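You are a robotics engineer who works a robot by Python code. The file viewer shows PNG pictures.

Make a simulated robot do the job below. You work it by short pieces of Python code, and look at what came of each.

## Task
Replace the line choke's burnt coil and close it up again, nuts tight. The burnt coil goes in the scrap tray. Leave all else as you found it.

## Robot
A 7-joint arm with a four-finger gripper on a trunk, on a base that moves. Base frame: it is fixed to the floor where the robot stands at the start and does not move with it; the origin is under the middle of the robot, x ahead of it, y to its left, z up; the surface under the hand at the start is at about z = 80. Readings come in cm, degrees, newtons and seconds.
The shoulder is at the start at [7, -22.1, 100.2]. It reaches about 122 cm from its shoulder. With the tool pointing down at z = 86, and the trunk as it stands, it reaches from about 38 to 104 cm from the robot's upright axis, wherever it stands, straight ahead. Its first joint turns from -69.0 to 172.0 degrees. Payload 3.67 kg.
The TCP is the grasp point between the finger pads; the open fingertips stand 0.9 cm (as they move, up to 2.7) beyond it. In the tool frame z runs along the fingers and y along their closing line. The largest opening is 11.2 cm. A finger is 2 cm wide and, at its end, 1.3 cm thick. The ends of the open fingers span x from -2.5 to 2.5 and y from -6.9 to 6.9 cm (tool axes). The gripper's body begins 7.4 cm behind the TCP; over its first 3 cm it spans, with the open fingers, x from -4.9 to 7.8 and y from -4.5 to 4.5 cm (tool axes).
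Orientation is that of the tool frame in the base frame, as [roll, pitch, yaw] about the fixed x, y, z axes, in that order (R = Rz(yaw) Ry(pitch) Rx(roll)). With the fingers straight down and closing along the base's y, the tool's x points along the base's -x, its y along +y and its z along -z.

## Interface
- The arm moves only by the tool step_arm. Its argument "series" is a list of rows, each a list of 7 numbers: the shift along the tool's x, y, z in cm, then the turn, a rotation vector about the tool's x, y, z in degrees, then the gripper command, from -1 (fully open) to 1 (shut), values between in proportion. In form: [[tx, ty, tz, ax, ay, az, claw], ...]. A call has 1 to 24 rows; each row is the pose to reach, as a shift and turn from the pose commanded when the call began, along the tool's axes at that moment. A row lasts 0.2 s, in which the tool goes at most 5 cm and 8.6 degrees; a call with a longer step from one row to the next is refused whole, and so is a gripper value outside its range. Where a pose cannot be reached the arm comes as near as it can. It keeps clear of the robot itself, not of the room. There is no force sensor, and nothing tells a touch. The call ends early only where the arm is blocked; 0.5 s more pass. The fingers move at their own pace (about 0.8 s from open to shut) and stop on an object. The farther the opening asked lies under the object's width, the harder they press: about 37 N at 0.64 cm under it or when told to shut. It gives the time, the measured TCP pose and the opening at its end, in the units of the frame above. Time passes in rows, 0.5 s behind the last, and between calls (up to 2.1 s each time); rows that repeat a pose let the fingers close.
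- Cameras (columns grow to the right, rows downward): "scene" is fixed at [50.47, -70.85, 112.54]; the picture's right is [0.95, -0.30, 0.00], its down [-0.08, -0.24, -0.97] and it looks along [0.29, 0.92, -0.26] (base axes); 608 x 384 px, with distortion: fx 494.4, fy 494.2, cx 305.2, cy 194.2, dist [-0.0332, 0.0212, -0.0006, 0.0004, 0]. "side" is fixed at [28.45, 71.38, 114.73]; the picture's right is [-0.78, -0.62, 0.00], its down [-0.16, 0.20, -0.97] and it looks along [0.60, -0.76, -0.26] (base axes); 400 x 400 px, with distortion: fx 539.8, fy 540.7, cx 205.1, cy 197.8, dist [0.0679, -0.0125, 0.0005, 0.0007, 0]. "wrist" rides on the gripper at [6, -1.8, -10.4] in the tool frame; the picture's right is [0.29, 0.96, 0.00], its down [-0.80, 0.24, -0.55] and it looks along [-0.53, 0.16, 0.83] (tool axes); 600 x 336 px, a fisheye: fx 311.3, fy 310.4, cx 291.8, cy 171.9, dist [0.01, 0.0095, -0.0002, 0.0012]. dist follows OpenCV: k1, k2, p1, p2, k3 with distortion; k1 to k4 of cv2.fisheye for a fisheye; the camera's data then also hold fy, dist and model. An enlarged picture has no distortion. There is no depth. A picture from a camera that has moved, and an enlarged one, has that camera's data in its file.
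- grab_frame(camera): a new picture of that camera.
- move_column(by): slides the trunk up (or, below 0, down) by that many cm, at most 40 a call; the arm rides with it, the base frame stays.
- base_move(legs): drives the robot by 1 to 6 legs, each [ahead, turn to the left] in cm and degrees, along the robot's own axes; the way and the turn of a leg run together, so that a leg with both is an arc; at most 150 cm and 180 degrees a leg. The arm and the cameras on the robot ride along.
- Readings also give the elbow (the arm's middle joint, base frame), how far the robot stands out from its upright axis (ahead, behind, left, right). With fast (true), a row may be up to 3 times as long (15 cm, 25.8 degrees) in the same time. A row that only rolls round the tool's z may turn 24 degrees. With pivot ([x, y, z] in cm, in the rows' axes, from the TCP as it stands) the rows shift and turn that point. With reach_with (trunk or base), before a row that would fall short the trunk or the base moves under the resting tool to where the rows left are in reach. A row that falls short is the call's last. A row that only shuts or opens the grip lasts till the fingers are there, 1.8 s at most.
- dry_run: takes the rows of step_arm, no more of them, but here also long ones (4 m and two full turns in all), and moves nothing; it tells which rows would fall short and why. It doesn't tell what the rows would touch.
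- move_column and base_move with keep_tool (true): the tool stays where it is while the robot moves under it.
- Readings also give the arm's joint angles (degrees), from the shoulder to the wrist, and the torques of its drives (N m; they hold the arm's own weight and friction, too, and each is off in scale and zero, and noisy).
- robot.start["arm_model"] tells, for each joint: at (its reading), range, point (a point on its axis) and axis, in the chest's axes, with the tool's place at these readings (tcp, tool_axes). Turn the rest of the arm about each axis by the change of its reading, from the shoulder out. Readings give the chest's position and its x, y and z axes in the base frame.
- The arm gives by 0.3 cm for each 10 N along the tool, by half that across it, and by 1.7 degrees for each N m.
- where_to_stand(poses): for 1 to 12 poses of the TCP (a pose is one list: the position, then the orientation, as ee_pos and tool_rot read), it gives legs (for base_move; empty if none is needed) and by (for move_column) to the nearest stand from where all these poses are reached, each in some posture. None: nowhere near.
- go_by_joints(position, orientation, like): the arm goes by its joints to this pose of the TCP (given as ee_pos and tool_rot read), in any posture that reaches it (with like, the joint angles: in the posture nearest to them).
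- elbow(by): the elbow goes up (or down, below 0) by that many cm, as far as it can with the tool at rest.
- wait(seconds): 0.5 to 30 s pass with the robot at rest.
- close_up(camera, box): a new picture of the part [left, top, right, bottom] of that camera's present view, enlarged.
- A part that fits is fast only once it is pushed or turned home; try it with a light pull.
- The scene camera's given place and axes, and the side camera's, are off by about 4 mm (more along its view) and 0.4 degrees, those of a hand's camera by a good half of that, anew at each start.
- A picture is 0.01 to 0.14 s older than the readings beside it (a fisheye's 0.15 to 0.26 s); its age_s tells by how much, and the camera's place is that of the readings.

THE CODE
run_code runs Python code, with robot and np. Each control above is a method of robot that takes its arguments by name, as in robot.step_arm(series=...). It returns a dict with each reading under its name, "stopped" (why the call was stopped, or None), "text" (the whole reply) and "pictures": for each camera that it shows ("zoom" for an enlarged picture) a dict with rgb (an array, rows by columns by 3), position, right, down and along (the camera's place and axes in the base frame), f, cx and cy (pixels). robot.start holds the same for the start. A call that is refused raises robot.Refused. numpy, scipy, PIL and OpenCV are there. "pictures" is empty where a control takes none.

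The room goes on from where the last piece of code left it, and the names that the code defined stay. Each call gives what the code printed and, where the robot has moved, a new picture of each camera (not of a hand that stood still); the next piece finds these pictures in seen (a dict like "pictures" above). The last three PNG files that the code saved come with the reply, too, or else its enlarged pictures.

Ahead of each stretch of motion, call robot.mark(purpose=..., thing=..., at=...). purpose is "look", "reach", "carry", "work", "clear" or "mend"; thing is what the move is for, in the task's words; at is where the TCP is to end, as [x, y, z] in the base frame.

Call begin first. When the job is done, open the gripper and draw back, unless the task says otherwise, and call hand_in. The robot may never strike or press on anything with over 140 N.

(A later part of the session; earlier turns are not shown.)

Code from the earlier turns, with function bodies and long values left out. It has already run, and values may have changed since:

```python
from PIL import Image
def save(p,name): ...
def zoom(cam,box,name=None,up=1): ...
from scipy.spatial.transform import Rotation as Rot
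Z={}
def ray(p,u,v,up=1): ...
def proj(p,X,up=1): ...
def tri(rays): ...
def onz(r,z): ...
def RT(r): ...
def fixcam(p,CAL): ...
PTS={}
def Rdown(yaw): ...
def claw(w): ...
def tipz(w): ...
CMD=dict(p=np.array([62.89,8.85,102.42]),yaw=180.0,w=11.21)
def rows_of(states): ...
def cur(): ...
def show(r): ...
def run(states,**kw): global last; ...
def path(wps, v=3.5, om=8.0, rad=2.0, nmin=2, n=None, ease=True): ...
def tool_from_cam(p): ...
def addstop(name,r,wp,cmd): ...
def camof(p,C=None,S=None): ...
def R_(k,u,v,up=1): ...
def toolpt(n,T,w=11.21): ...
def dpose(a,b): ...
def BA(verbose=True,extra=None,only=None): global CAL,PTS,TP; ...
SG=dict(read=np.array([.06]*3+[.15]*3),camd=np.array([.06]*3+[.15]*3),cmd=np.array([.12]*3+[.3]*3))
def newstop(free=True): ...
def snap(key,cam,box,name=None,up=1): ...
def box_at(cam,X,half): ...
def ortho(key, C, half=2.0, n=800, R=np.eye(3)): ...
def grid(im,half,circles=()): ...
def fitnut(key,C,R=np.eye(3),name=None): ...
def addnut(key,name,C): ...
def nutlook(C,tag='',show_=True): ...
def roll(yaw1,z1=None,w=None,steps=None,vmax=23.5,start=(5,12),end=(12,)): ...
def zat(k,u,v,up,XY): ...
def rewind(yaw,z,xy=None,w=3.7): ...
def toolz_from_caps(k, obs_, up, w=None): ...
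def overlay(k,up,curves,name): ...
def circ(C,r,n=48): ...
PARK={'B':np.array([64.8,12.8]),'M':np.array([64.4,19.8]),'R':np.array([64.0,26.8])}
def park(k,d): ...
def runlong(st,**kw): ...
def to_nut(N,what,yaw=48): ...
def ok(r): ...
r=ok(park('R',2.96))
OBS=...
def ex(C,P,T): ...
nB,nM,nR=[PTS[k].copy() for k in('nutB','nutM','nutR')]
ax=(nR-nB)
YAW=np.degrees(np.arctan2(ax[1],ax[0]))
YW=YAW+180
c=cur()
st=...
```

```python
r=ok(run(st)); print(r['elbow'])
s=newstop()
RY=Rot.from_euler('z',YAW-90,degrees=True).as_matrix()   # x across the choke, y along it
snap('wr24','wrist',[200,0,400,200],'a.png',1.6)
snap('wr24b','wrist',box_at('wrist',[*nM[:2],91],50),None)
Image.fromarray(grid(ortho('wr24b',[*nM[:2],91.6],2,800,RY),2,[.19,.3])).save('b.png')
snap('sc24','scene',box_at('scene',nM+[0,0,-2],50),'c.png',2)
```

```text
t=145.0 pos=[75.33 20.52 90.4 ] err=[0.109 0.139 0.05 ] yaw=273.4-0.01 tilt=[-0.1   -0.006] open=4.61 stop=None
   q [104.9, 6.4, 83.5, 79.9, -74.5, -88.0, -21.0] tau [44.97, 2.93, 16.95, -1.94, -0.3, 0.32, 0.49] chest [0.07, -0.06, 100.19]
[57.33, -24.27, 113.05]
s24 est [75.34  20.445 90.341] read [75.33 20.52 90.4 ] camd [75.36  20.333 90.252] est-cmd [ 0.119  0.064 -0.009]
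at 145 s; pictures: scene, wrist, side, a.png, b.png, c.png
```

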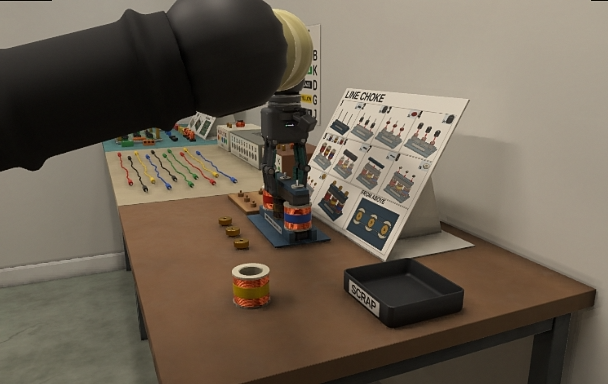

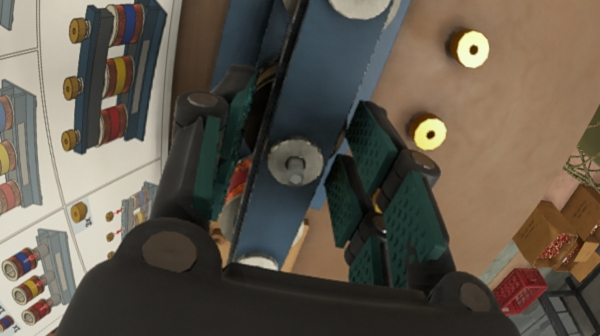

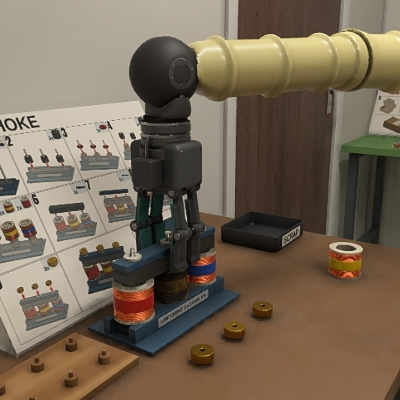

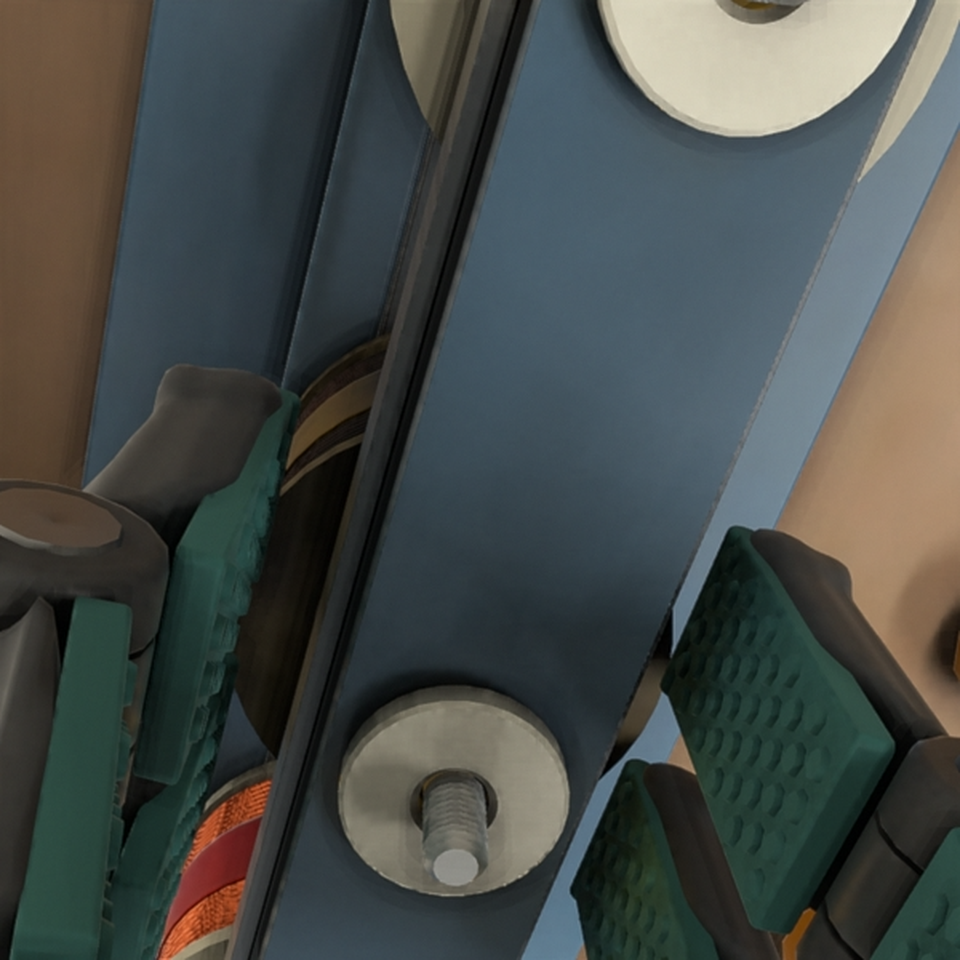

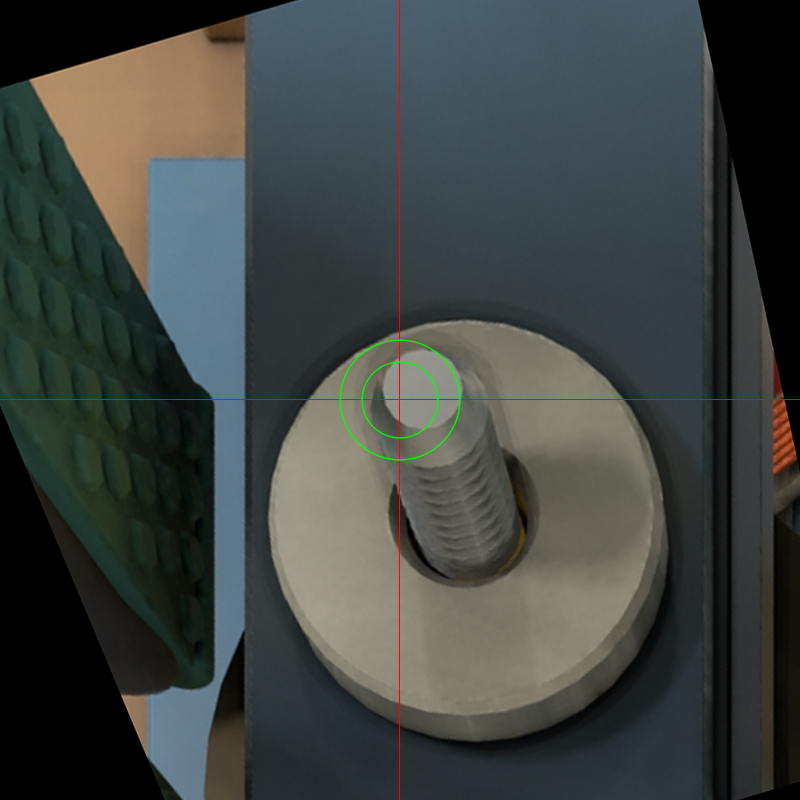

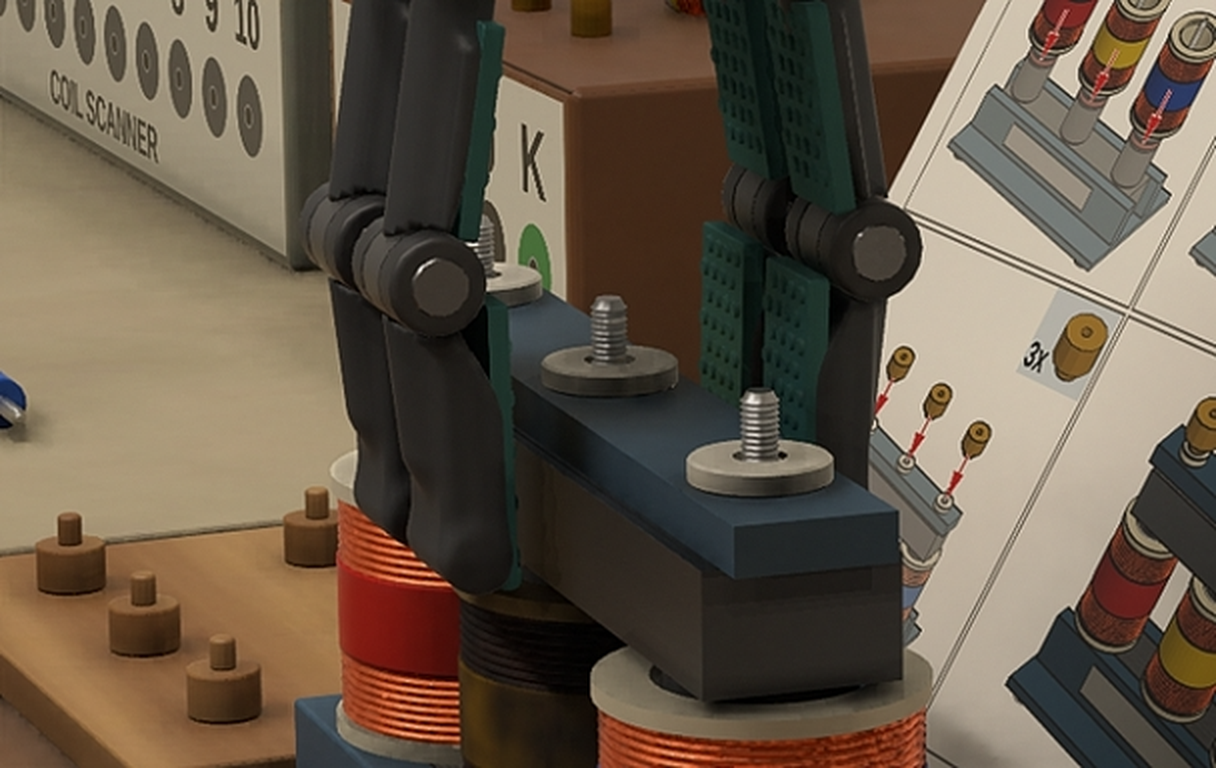

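```python
u,v=proj(camof(Z['wr24b']),np.array([*nM[:2],91.6])+RY@np.array([21.5/200,10/200,0]))[0]
OBS+=[('wr24b','rodM',u,v,1,1),('sc24','T:cap+',441,286,2,2),('sc24','T:cap-',880,251,2,2),('sc24','rodM',608,298,2,1.5)]
snap('wr24c','wrist',[410,20,500,160],None); addnut('wr24c','pB',PTS['pB']); 
snap('wr24d','wrist',[390,95,470,170],None); addnut('wr24d','pM',PTS['pM'])
snap('si24','side',box_at('side',nM+[0,0,-2],55),None)
c=cur()
robot.mark(purpose='carry',thing='yoke with clamp bar and washers',at=[56.5,19.3,82.6])
g=[c[0],c[1]]
st=[[*g,90.35,YW,0]]+[[*g,z,YW,0] for z in (90.5,90.75,91.05,91.35,91.55,91.6)]
r=ok(run(st))
s=newstop(False)
snap('sc25','scene',box_at('scene',nM+[0,0,-2],50),'a.png',2)
snap('si25','side',box_at('side',nM+[0,0,-1],55),'b.png',3)
snap('wr25','wrist',[200,0,400,200],'c.png',1.6)
```

```text
t=146.9 pos=[75.36 20.34 91.35] err=[ 0.139 -0.041 -0.25 ] yaw=273.4-0.01 tilt=[-0.2   -0.012] open=3.2 stop=None
   q [105.8, 6.3, 83.6, 79.5, -73.5, -88.4, -21.4] tau [51.98, 4.84, 20.81, -4.6, -0.55, 0.4, 0.56] chest [0.04, -0.14, 100.26]
s25 est [75.391 20.308 91.401] read [75.36 20.34 91.35] camd [75.426 20.259 91.481] est-cmd [ 0.171 -0.073 -0.199]
at 147 s; pictures: scene, wrist, side, a.png, b.png, c.png
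```

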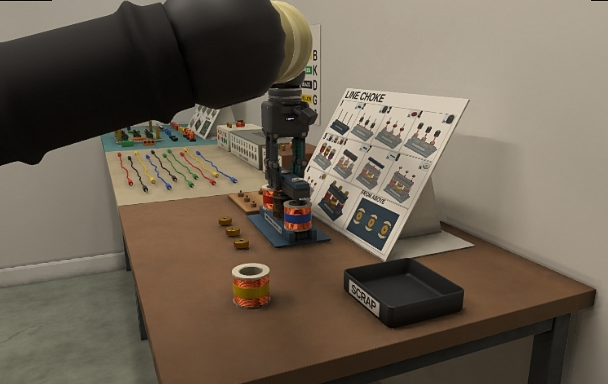

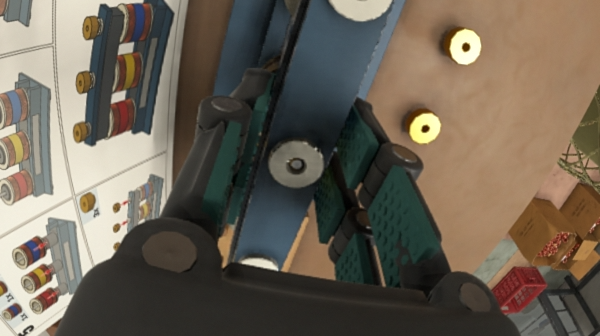

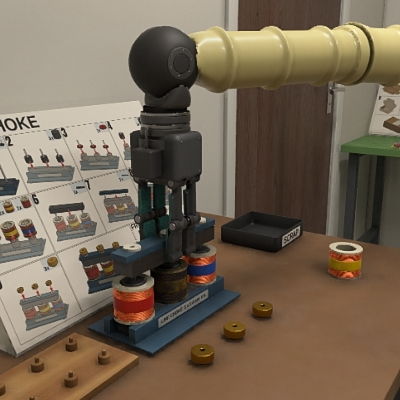

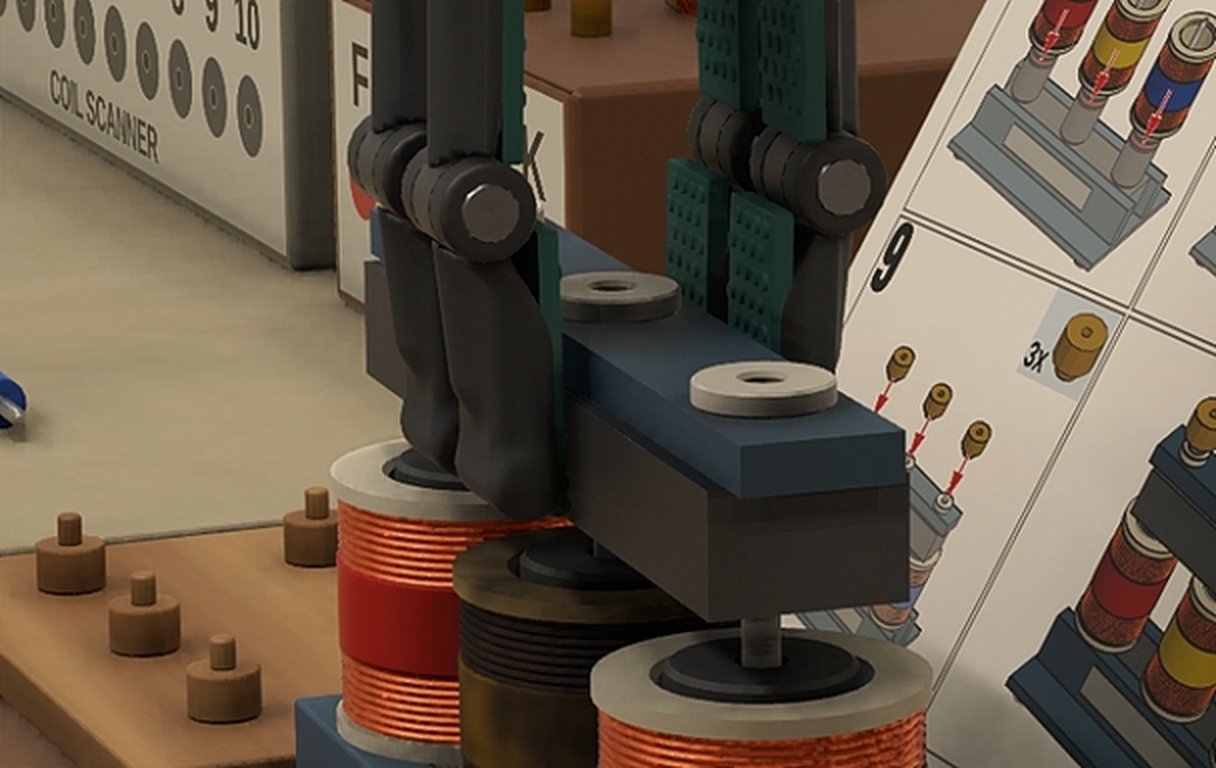

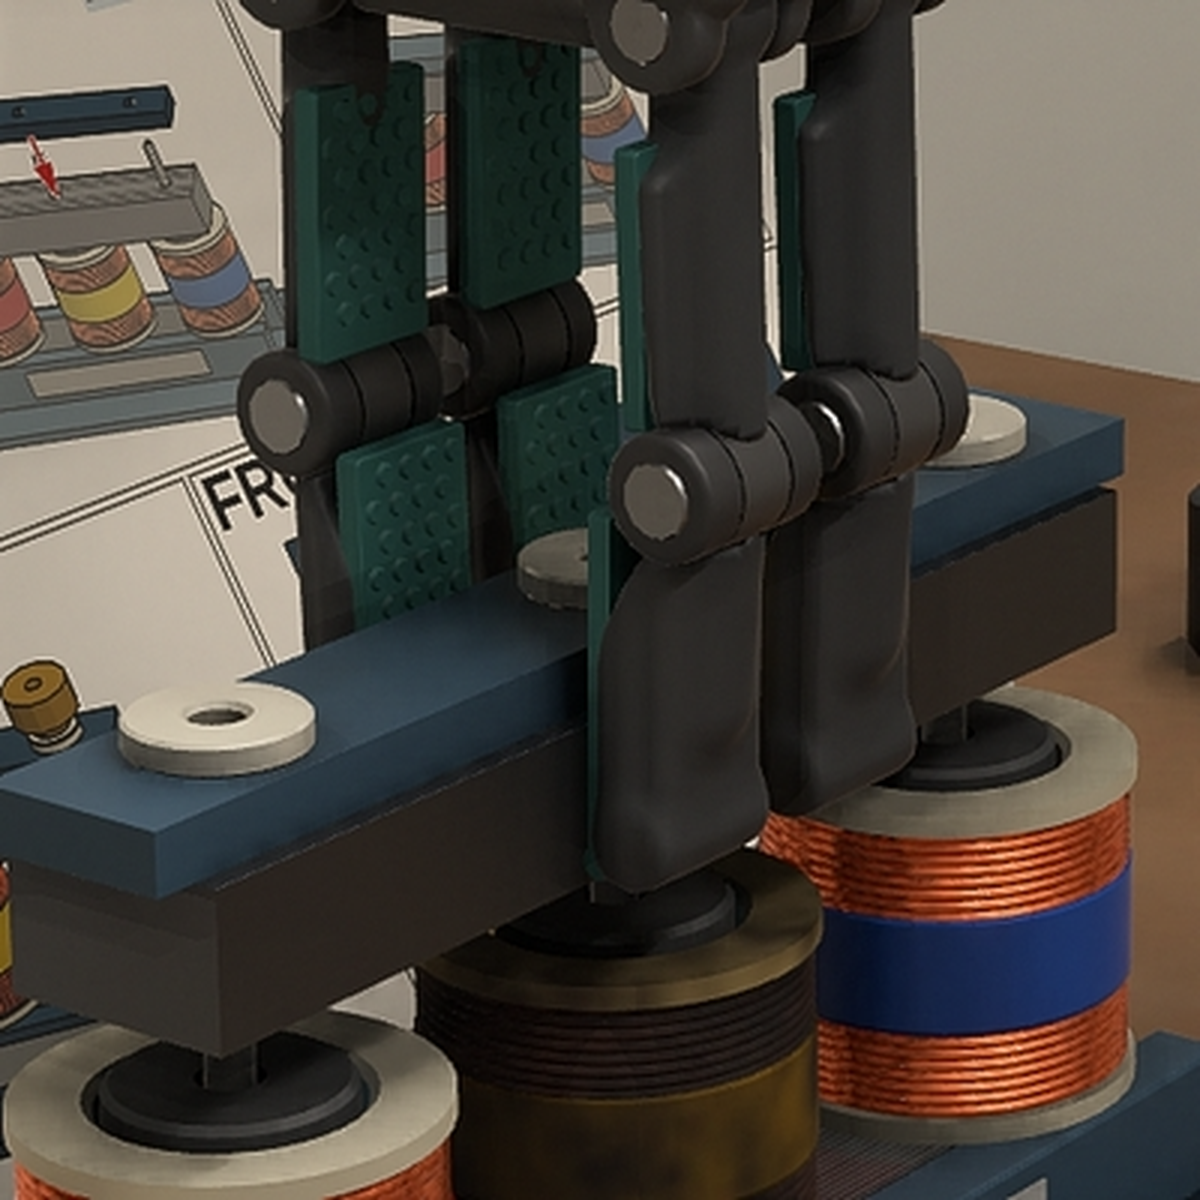

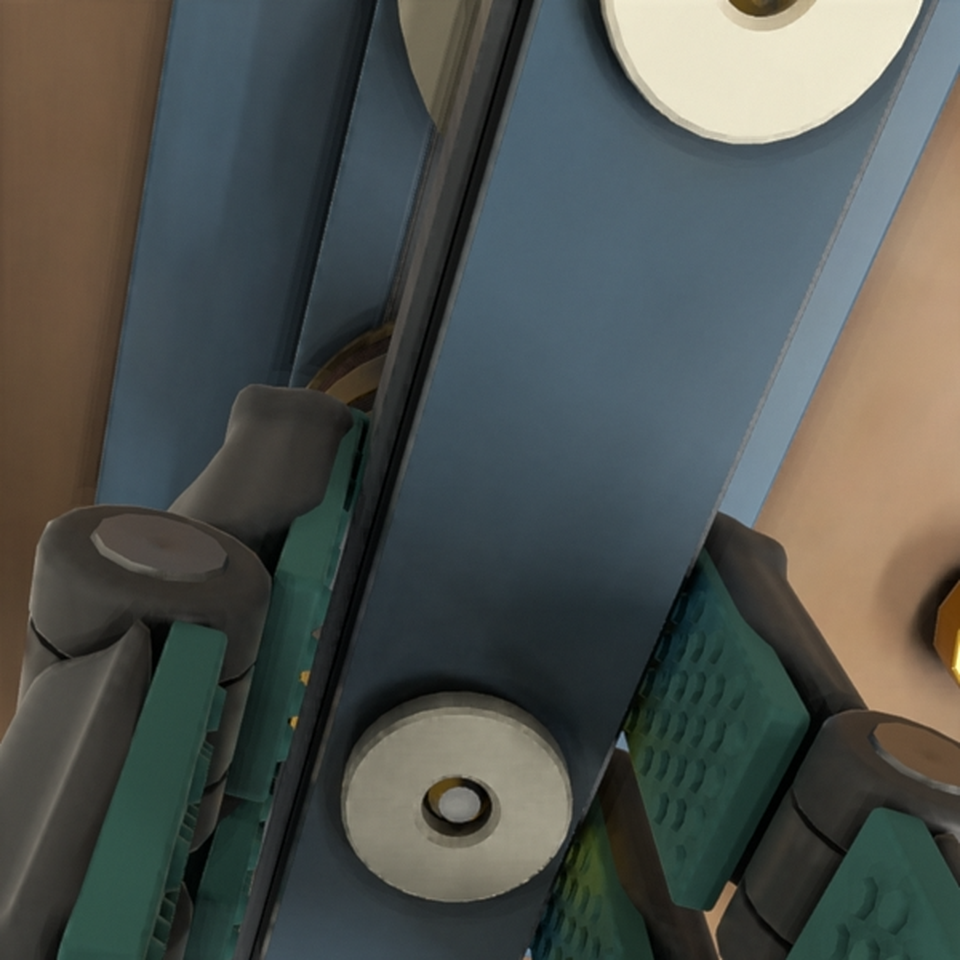

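```python
def smooth(wps,speeds,rad=2.0,acc=.35):
    # path with a speed limit (cm per row) for each leg and bounded change of speed; returns rows
    P=[cur()]+[np.array(w,float) for w in wps]
    L=lambda d: max(np.linalg.norm(d[:3]),abs(d[3])*max(speeds)/8.2,1e-6)
    pts=[P[0]]; lim=[speeds[0]]
    for i in range(1,len(P)-1):
        a,b=P[i-1]-P[i],P[i+1]-P[i]; rd=rad[i-1] if np.ndim(rad) else rad
        A=P[i]+a*min(rd/L(a),.5); B=P[i]+b*min(rd/L(b),.5)
        pts.append(A); lim.append(speeds[i-1])
        for t in np.linspace(0,1,12)[1:]: pts.append((1-t)**2*A+2*t*(1-t)*P[i]+t*t*B); lim.append(max(speeds[i-1],speeds[i]))
    pts.append(P[-1]); lim.append(speeds[-1]); pts=np.array(pts)
    s=np.r_[0,np.cumsum([L(d) for d in np.diff(pts,axis=0)])]
    u=np.linspace(0,s[-1],2000); du=u[1]; v=np.array(lim)[np.clip(np.searchsorted(s,u),0,len(lim)-1)].astype(float); v[0]=v[-1]=.02
    for i in range(1,len(u)): v[i]=min(v[i],np.sqrt(v[i-1]**2+2*acc*du))
    for i in range(len(u)-2,-1,-1): v[i]=min(v[i],np.sqrt(v[i+1]**2+2*acc*du))
    t=np.r_[0,np.cumsum(du*2/(v[1:]+v[:-1]))]; n=int(np.ceil(t[-1]))
    uu=np.interp(np.arange(1,n+1)/n*t[-1],t,u)
    return np.stack([np.interp(uu,s,pts[:,k]) for k in range(5)],1)
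SP=np.array([56.5,19.3]); gx=[nM[0]-.06,nM[1]]
st=smooth([[*gx,92.2,YW,0],[*gx,98.0,YW,0],[63,19.7,97,YW,0],[*SP,90,YW,0],[*SP,83.8,YW,0]],[1.0,1.2,2.6,2.6,2.2],rad=[.3,2.4,4,3],acc=.5)
print(len(st)); print(st[:,:3]); print(robot.dry_run(series=rows_of(st[:24]))['text'])
```

```text
19
[[75.194 20.381 91.865]
 [75.161 20.381 92.623]
 [75.161 20.381 93.78 ]
 [75.161 20.381 94.971]
 [75.109 20.378 96.216]
 [74.245 20.33  97.571]
 [72.124 20.211 97.75 ]
 [69.584 20.069 97.541]
 [67.015 19.925 97.33 ]
 [64.494 19.782 96.823]
 [62.186 19.648 95.696]
 [60.233 19.53  94.021]
 [58.48  19.422 92.129]
 [57.087 19.336 89.983]
 [56.544 19.303 87.822]
 [56.5   19.3   86.078]
 [56.5   19.3   84.826]
 [56.5   19.3   84.066]
 [56.5   19.3   83.8  ]]
every row is in reach
at 147 s; pictures: scene, wrist, side
```

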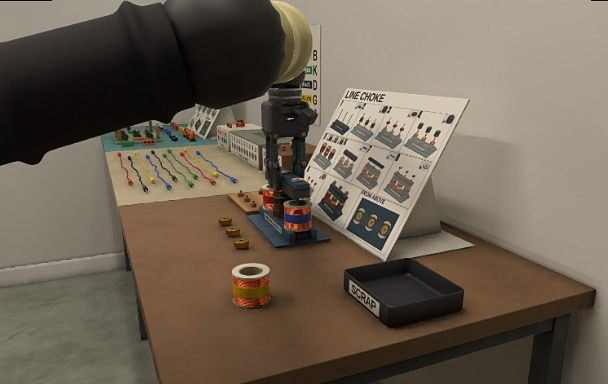

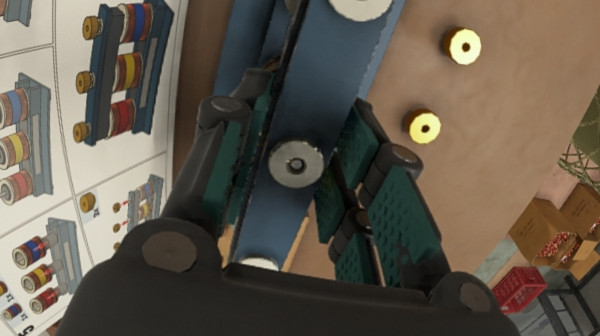

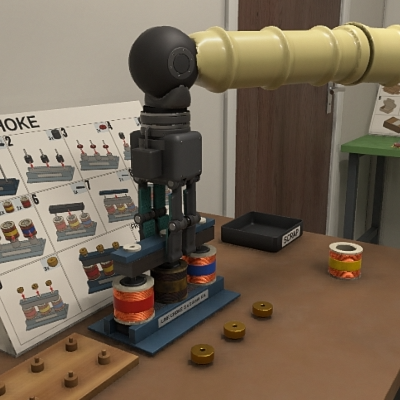

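```python
st=smooth([[*gx,92.2,YW,0],[*gx,98.0,YW,0],[63,19.7,97,YW,0],[*SP,90,YW,0],[*SP,83.5,YW,0]],[.8,1.0,2.1,2.1,1.8],rad=[.3,2.4,4,3],acc=.4)
print(len(st)); r=ok(run(st)); print(r['elbow'])
s=newstop(False)
snap('sc26','scene',box_at('scene',[*SP,82],60),'a.png',2)
snap('si26','side',box_at('side',[*SP,82],75),'b.png',3)
snap('wr26','wrist',[200,0,400,200],'c.png',1.6)
```

```text
23
t=152.5 pos=[56.58 19.17 83.69] err=[ 0.08 -0.13  0.19] yaw=273.4-0.01 tilt=[-0.2   -0.012] open=3.2 stop=None
   q [105.0, 10.9, 81.7, 107.9, -77.4, -80.4, 1.5] tau [44.64, 3.13, 21.14, -2.07, -0.32, 0.26, 0.6] chest [0.04, 0.03, 100.08]
[57.24, -28.44, 112.55]
s26 est [56.547 19.19  83.635] read [56.58 19.17 83.69] camd [56.492 19.211 83.547] est-cmd [ 0.047 -0.11   0.135]
at 153 s; pictures: scene, wrist, side, a.png, b.png, c.png
```

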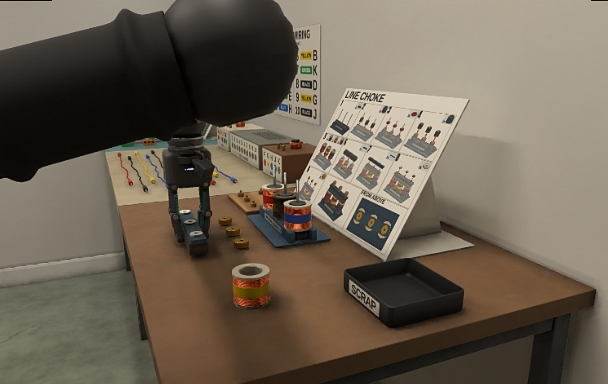

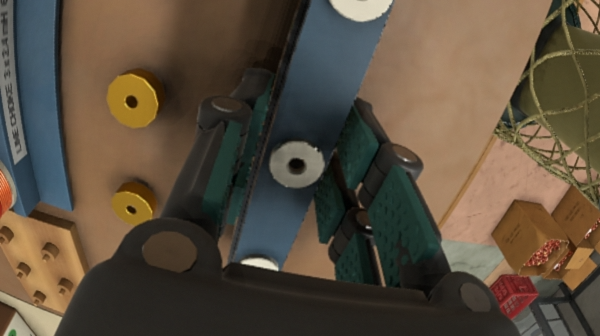

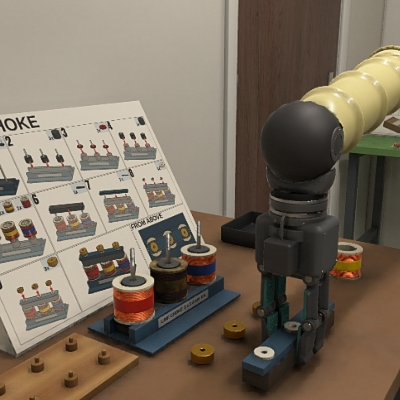

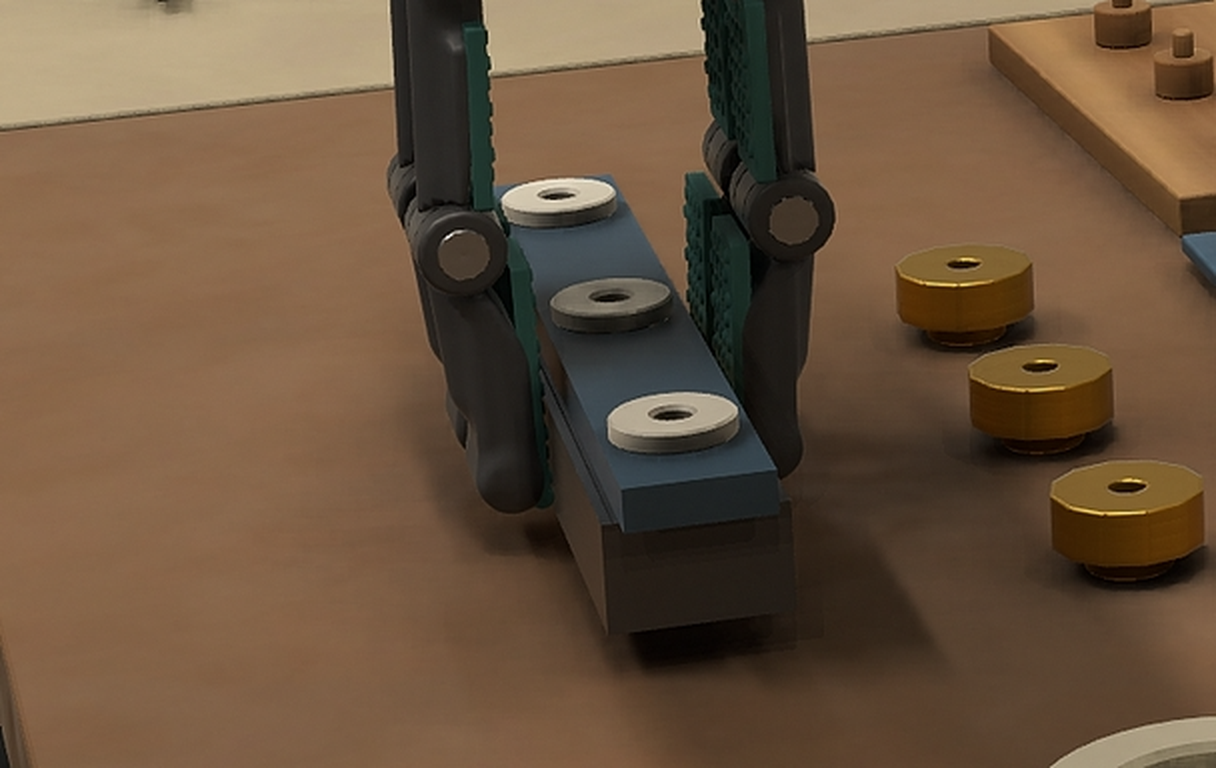

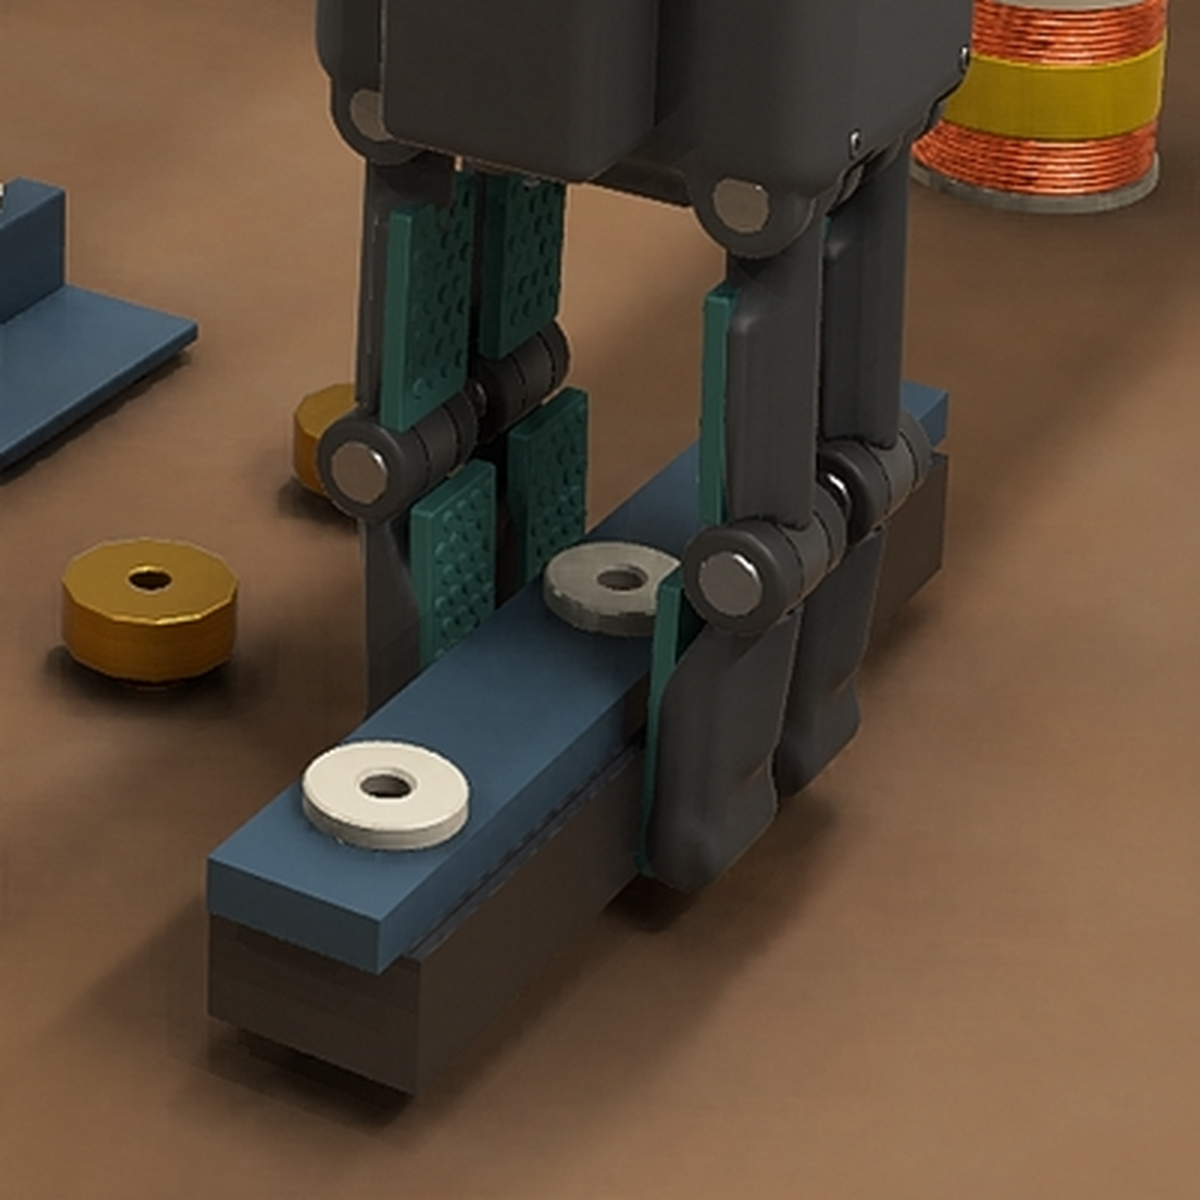

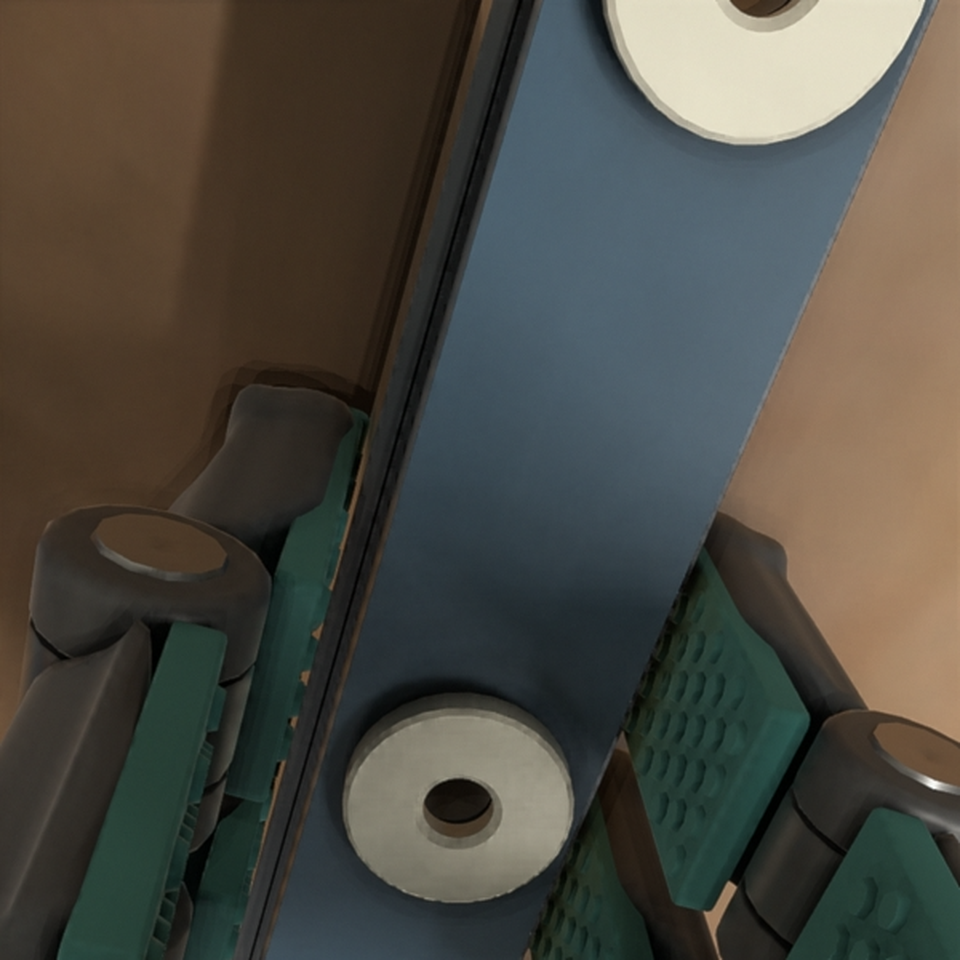

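```python
r=ok(run([[*SP,z,YW,0] for z in (83.35,83.15,82.98,82.85,82.78,82.76)]))
s=newstop(False)
snap('sc27','scene',box_at('scene',[*SP,82],60),'a.png',2)
snap('sc27b','scene',box_at('scene',nM+[0,0,-4],50),'b.png',2)
snap('si27b','side',box_at('side',nM+[0,0,-4.5],60),'c.png',3)
```

```text
t=154.1 pos=[56.57 19.3  82.94] err=[0.07 0.   0.18] yaw=273.4-0.01 tilt=[-0.2   -0.012] open=3.2 stop=None
   q [104.7, 10.7, 81.1, 108.0, -77.8, -79.8, 1.7] tau [45.11, 3.28, 20.7, -1.43, -0.3, 0.15, 0.57] chest [0.03, 0.03, 100.08]
s27 est [56.547 19.239 82.846] read [56.57 19.3  82.94] camd [56.514 19.145 82.702] est-cmd [ 0.047 -0.061  0.086]
at 154 s; pictures: scene, wrist, side, a.png, b.png, c.png
```

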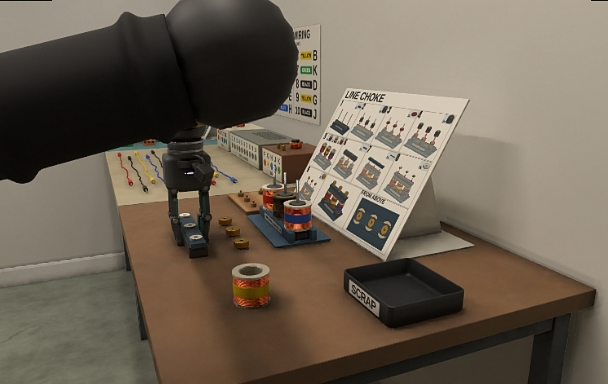

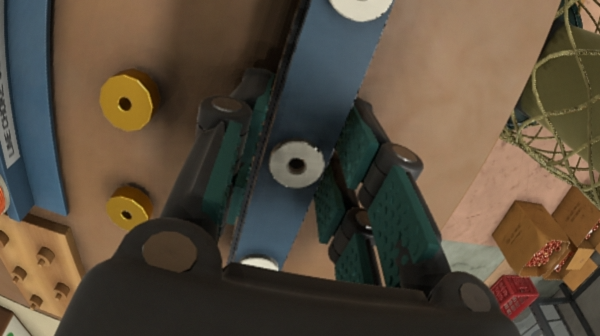

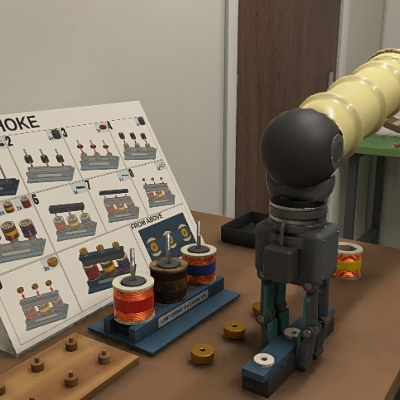

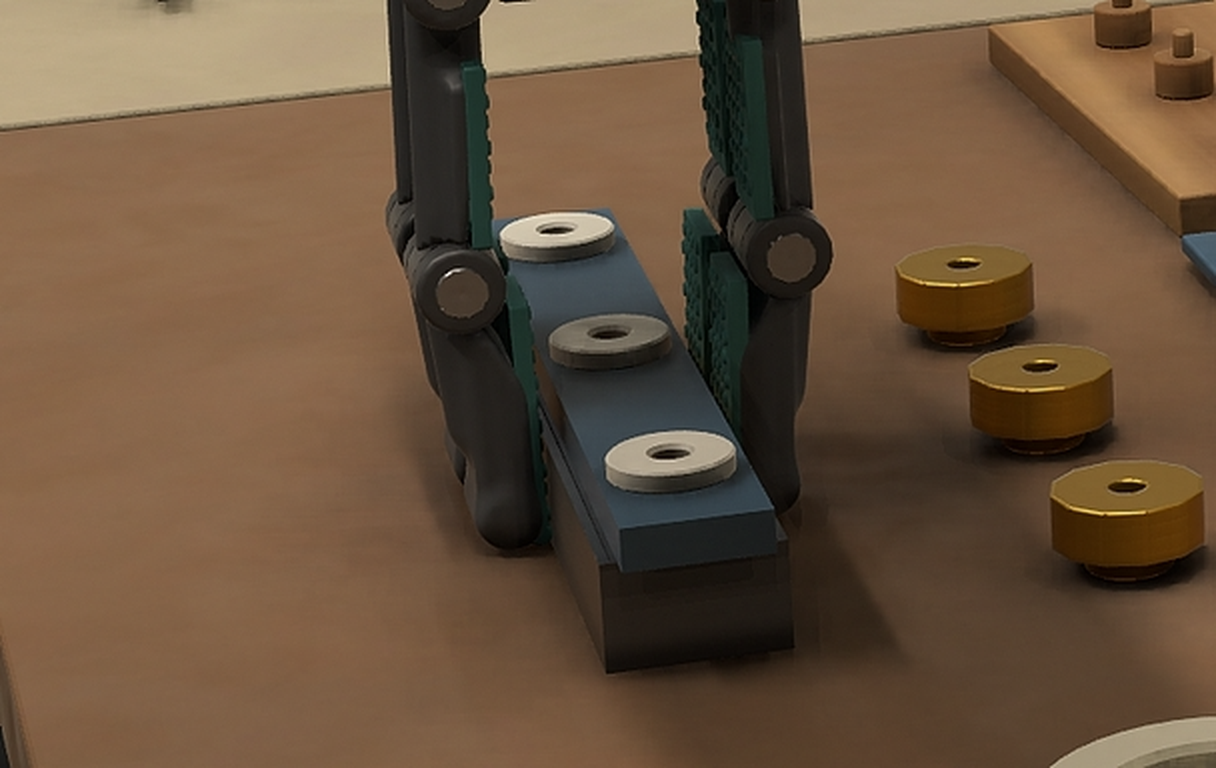

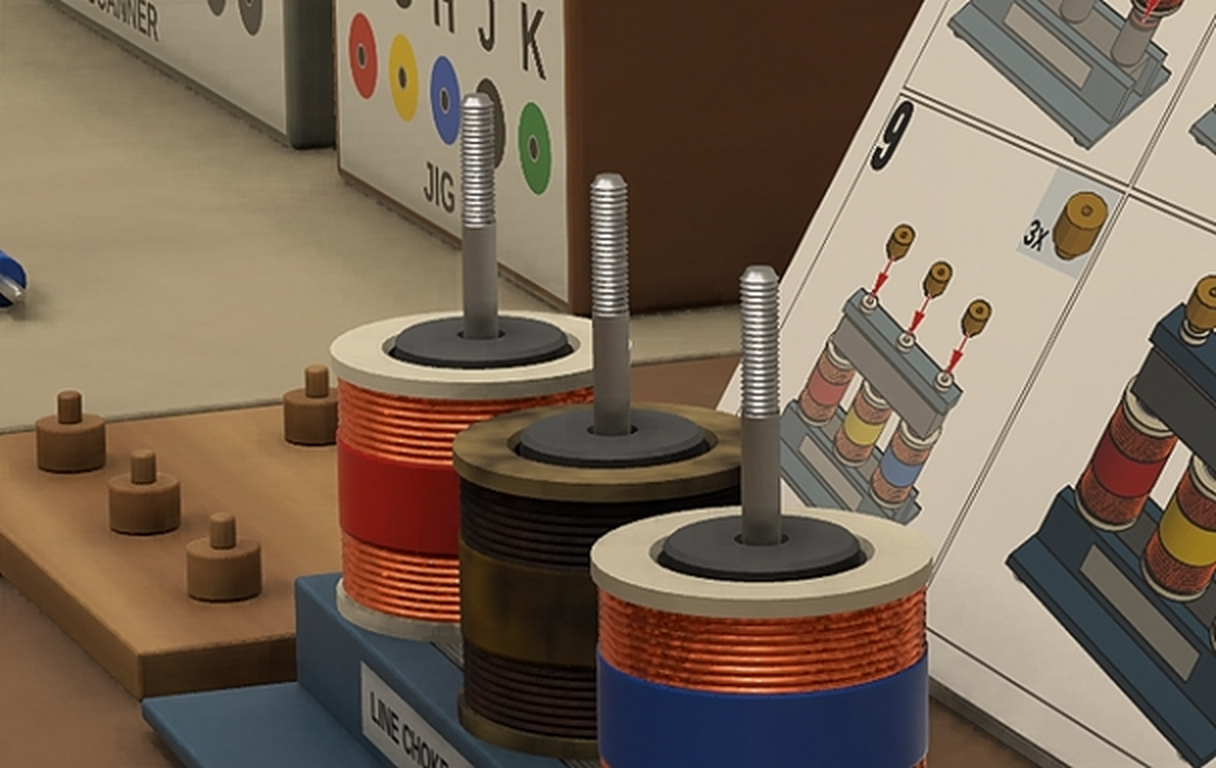

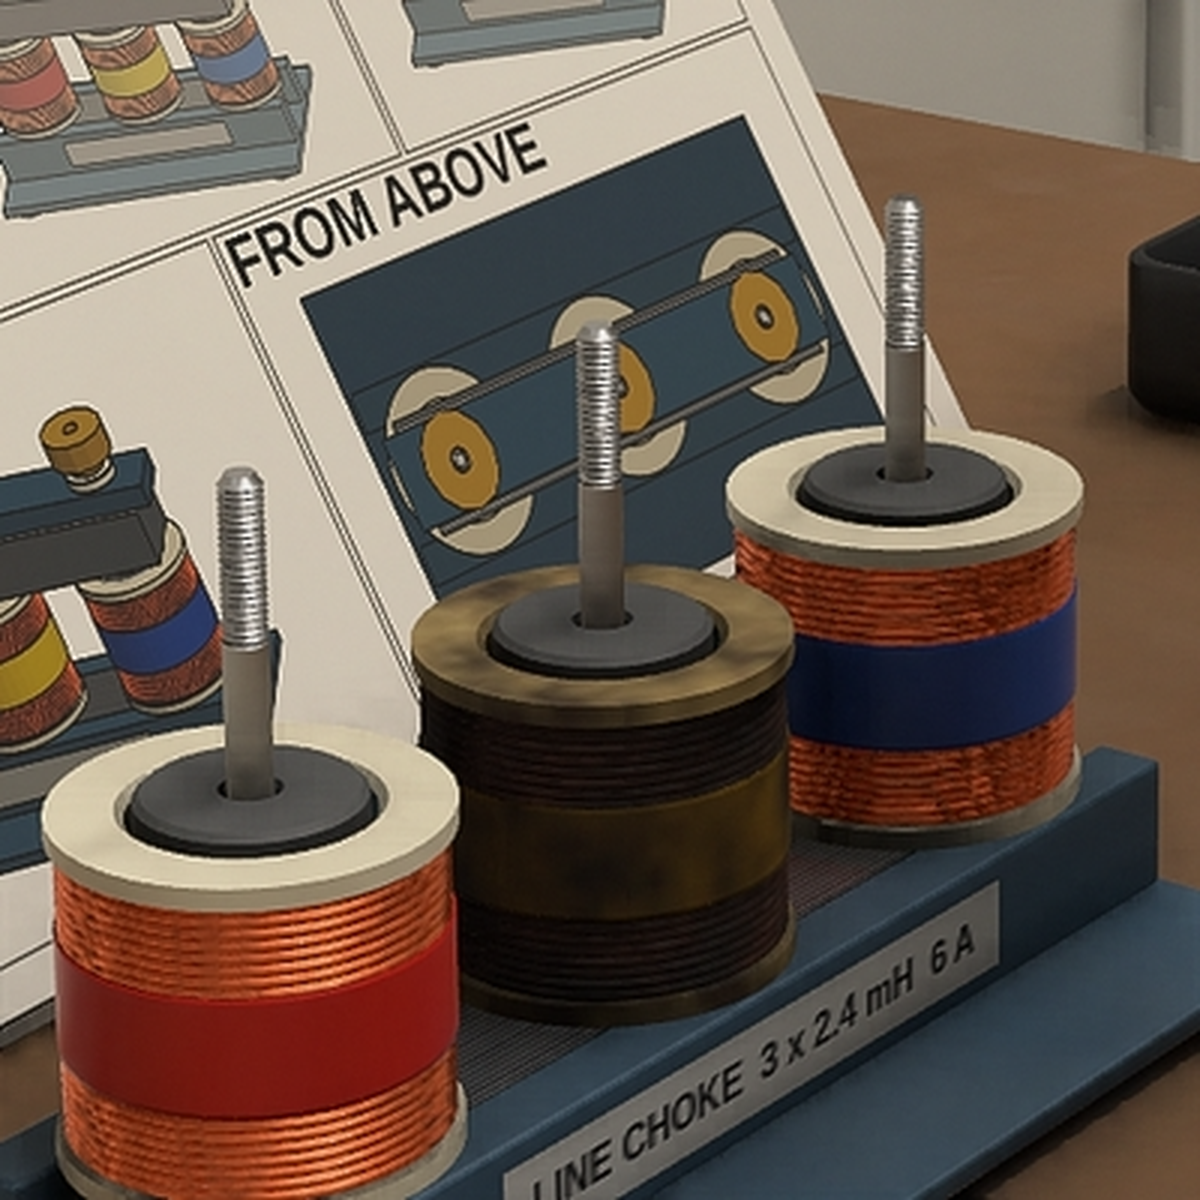

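```python
snap('si27','side',box_at('side',[*SP,82],75),'a.png',3)
OBS+=[('sc27b','rodB',759,269,2,1.5),('sc27b','rodM',608,177,2,1.5),('sc27b','rodR',477,96,2,1.5),('si27b','rodB',903,199,3,2),('si27b','rodM',597,326,3,2),('si27b','rodR',239,472,3,2),
('sc27','pR',964,263,2,1.5),('sc27','pM',1039,366,2,1.5),('sc27','pB',1127,486,2,1.5),('si26','pR',150,579,3,2),
('sc26','T:cap+',461,253,2,2),('sc26','T:cap-',794,219,2,2),('si26','T:cap-4',359,472,3,2),('si26','T:cap+4',729,583,3,2)]
for k in ('rodB','rodM','rodR'): print(k,tri([R_(o[0],*o[2:5]) for o in OBS if o[1]==k]))
print('washer R, before',tri([R_('sc26',559,193,2),R_('si26',388,783,3)]),'M',tri([R_('sc26',610,295,2),R_('si26',622,578,3)]))
X=tri([R_('sc26',610,295,2),R_('si26',622,578,3)])[0]; print(zat('sc27',608,332,2,X))
```

```text
rodB (array([75.662, 13.417, 91.595]), [0.008, 0.014, 0.013, 0.003])
rodM (array([75.246, 20.41 , 91.593]), [0.021, 0.044, 0.016, 0.084, 0.014, 0.014, 0.02])
rodR (array([74.838, 27.348, 91.602]), [0.006, 0.015, 0.013, 0.012])
washer R, before (array([56.046, 26.177, 83.859]), [0.026, 0.026]) M (array([56.434, 19.223, 83.858]), [0.014, 0.014])
(np.float64(83.15416991110243), np.float64(0.06917896965305079))
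at 154 s; pictures: a.png
```

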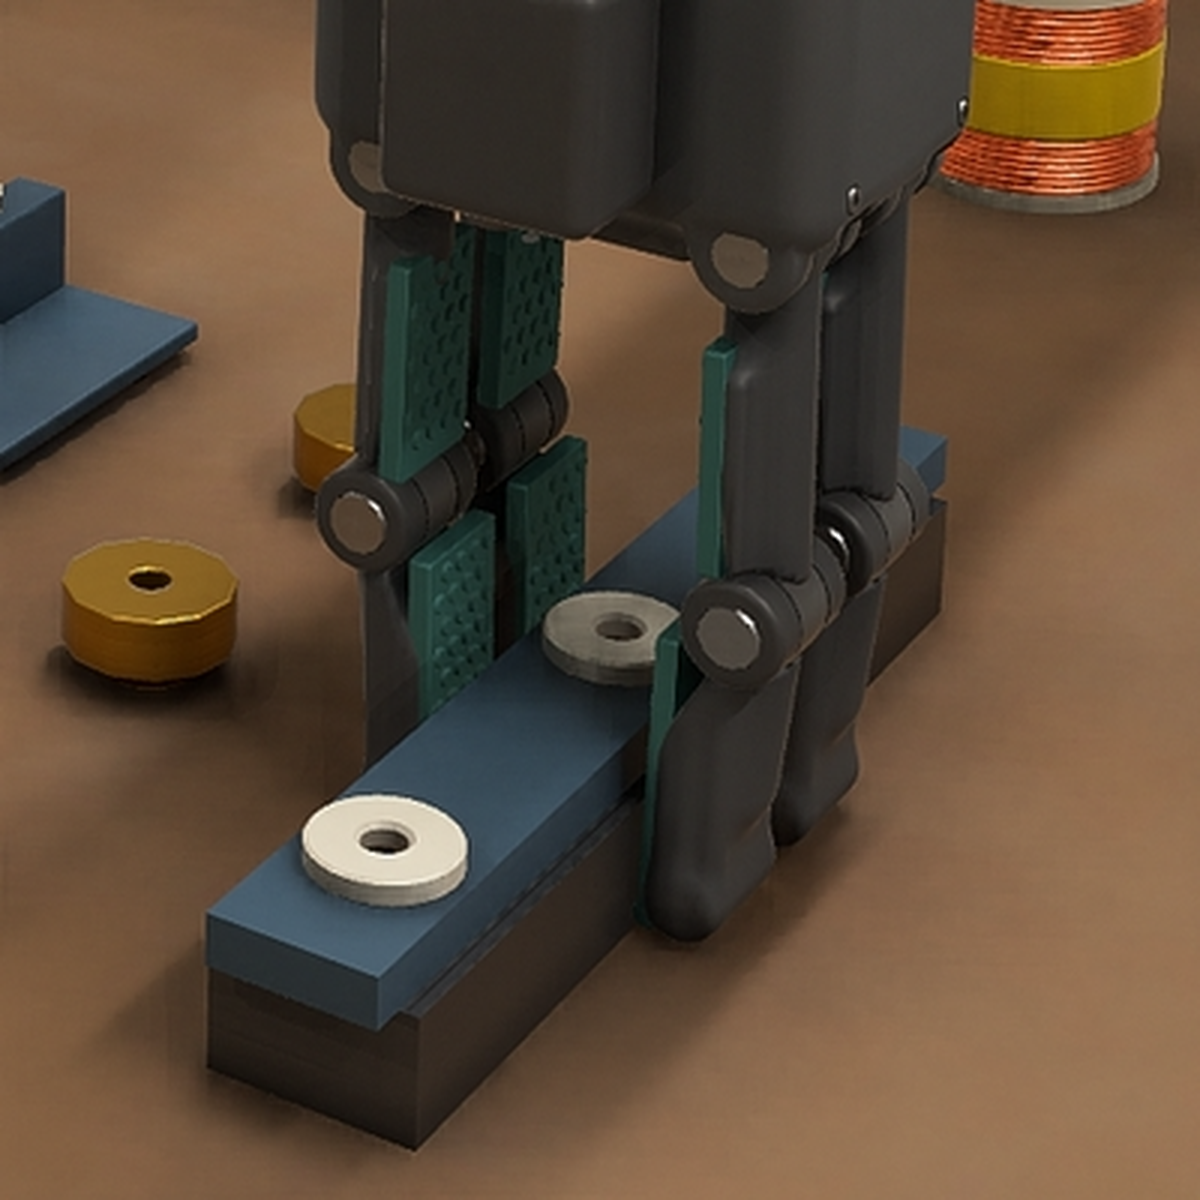

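```python
r=ok(run([[*SP,82.68,YW,0],[*SP,82.62,YW,0],[*SP,82.62,YW,0],[*SP,82.62,YW,4.6]]))
s=newstop(False)
snap('sc28','scene',box_at('scene',[*SP,82],60),'a.png',2)
snap('wr28','wrist',[200,0,400,200],'b.png',1.6)
print(zat('sc27',608,332,2,X))
```

```text
t=155.2 pos=[56.43 19.43 82.82] err=[-0.07  0.13  0.2 ] yaw=273.4+0.09 tilt=[-0.2   -0.012] open=4.6 stop=None
   q [104.7, 10.5, 81.0, 107.9, -77.8, -79.6, 1.7] tau [40.54, 2.23, 17.12, -0.44, -0.2, 0.18, 0.71] chest [-0.0, 0.02, 100.09]
s28 est [56.473 19.389 82.74 ] read [56.43 19.43 82.82] camd [56.546 19.337 82.625] est-cmd [-0.027  0.089  0.12 ]
(np.float64(83.15416991110243), np.float64(0.06917896965305079))
at 155 s; pictures: scene, wrist, side, a.png, b.png
```

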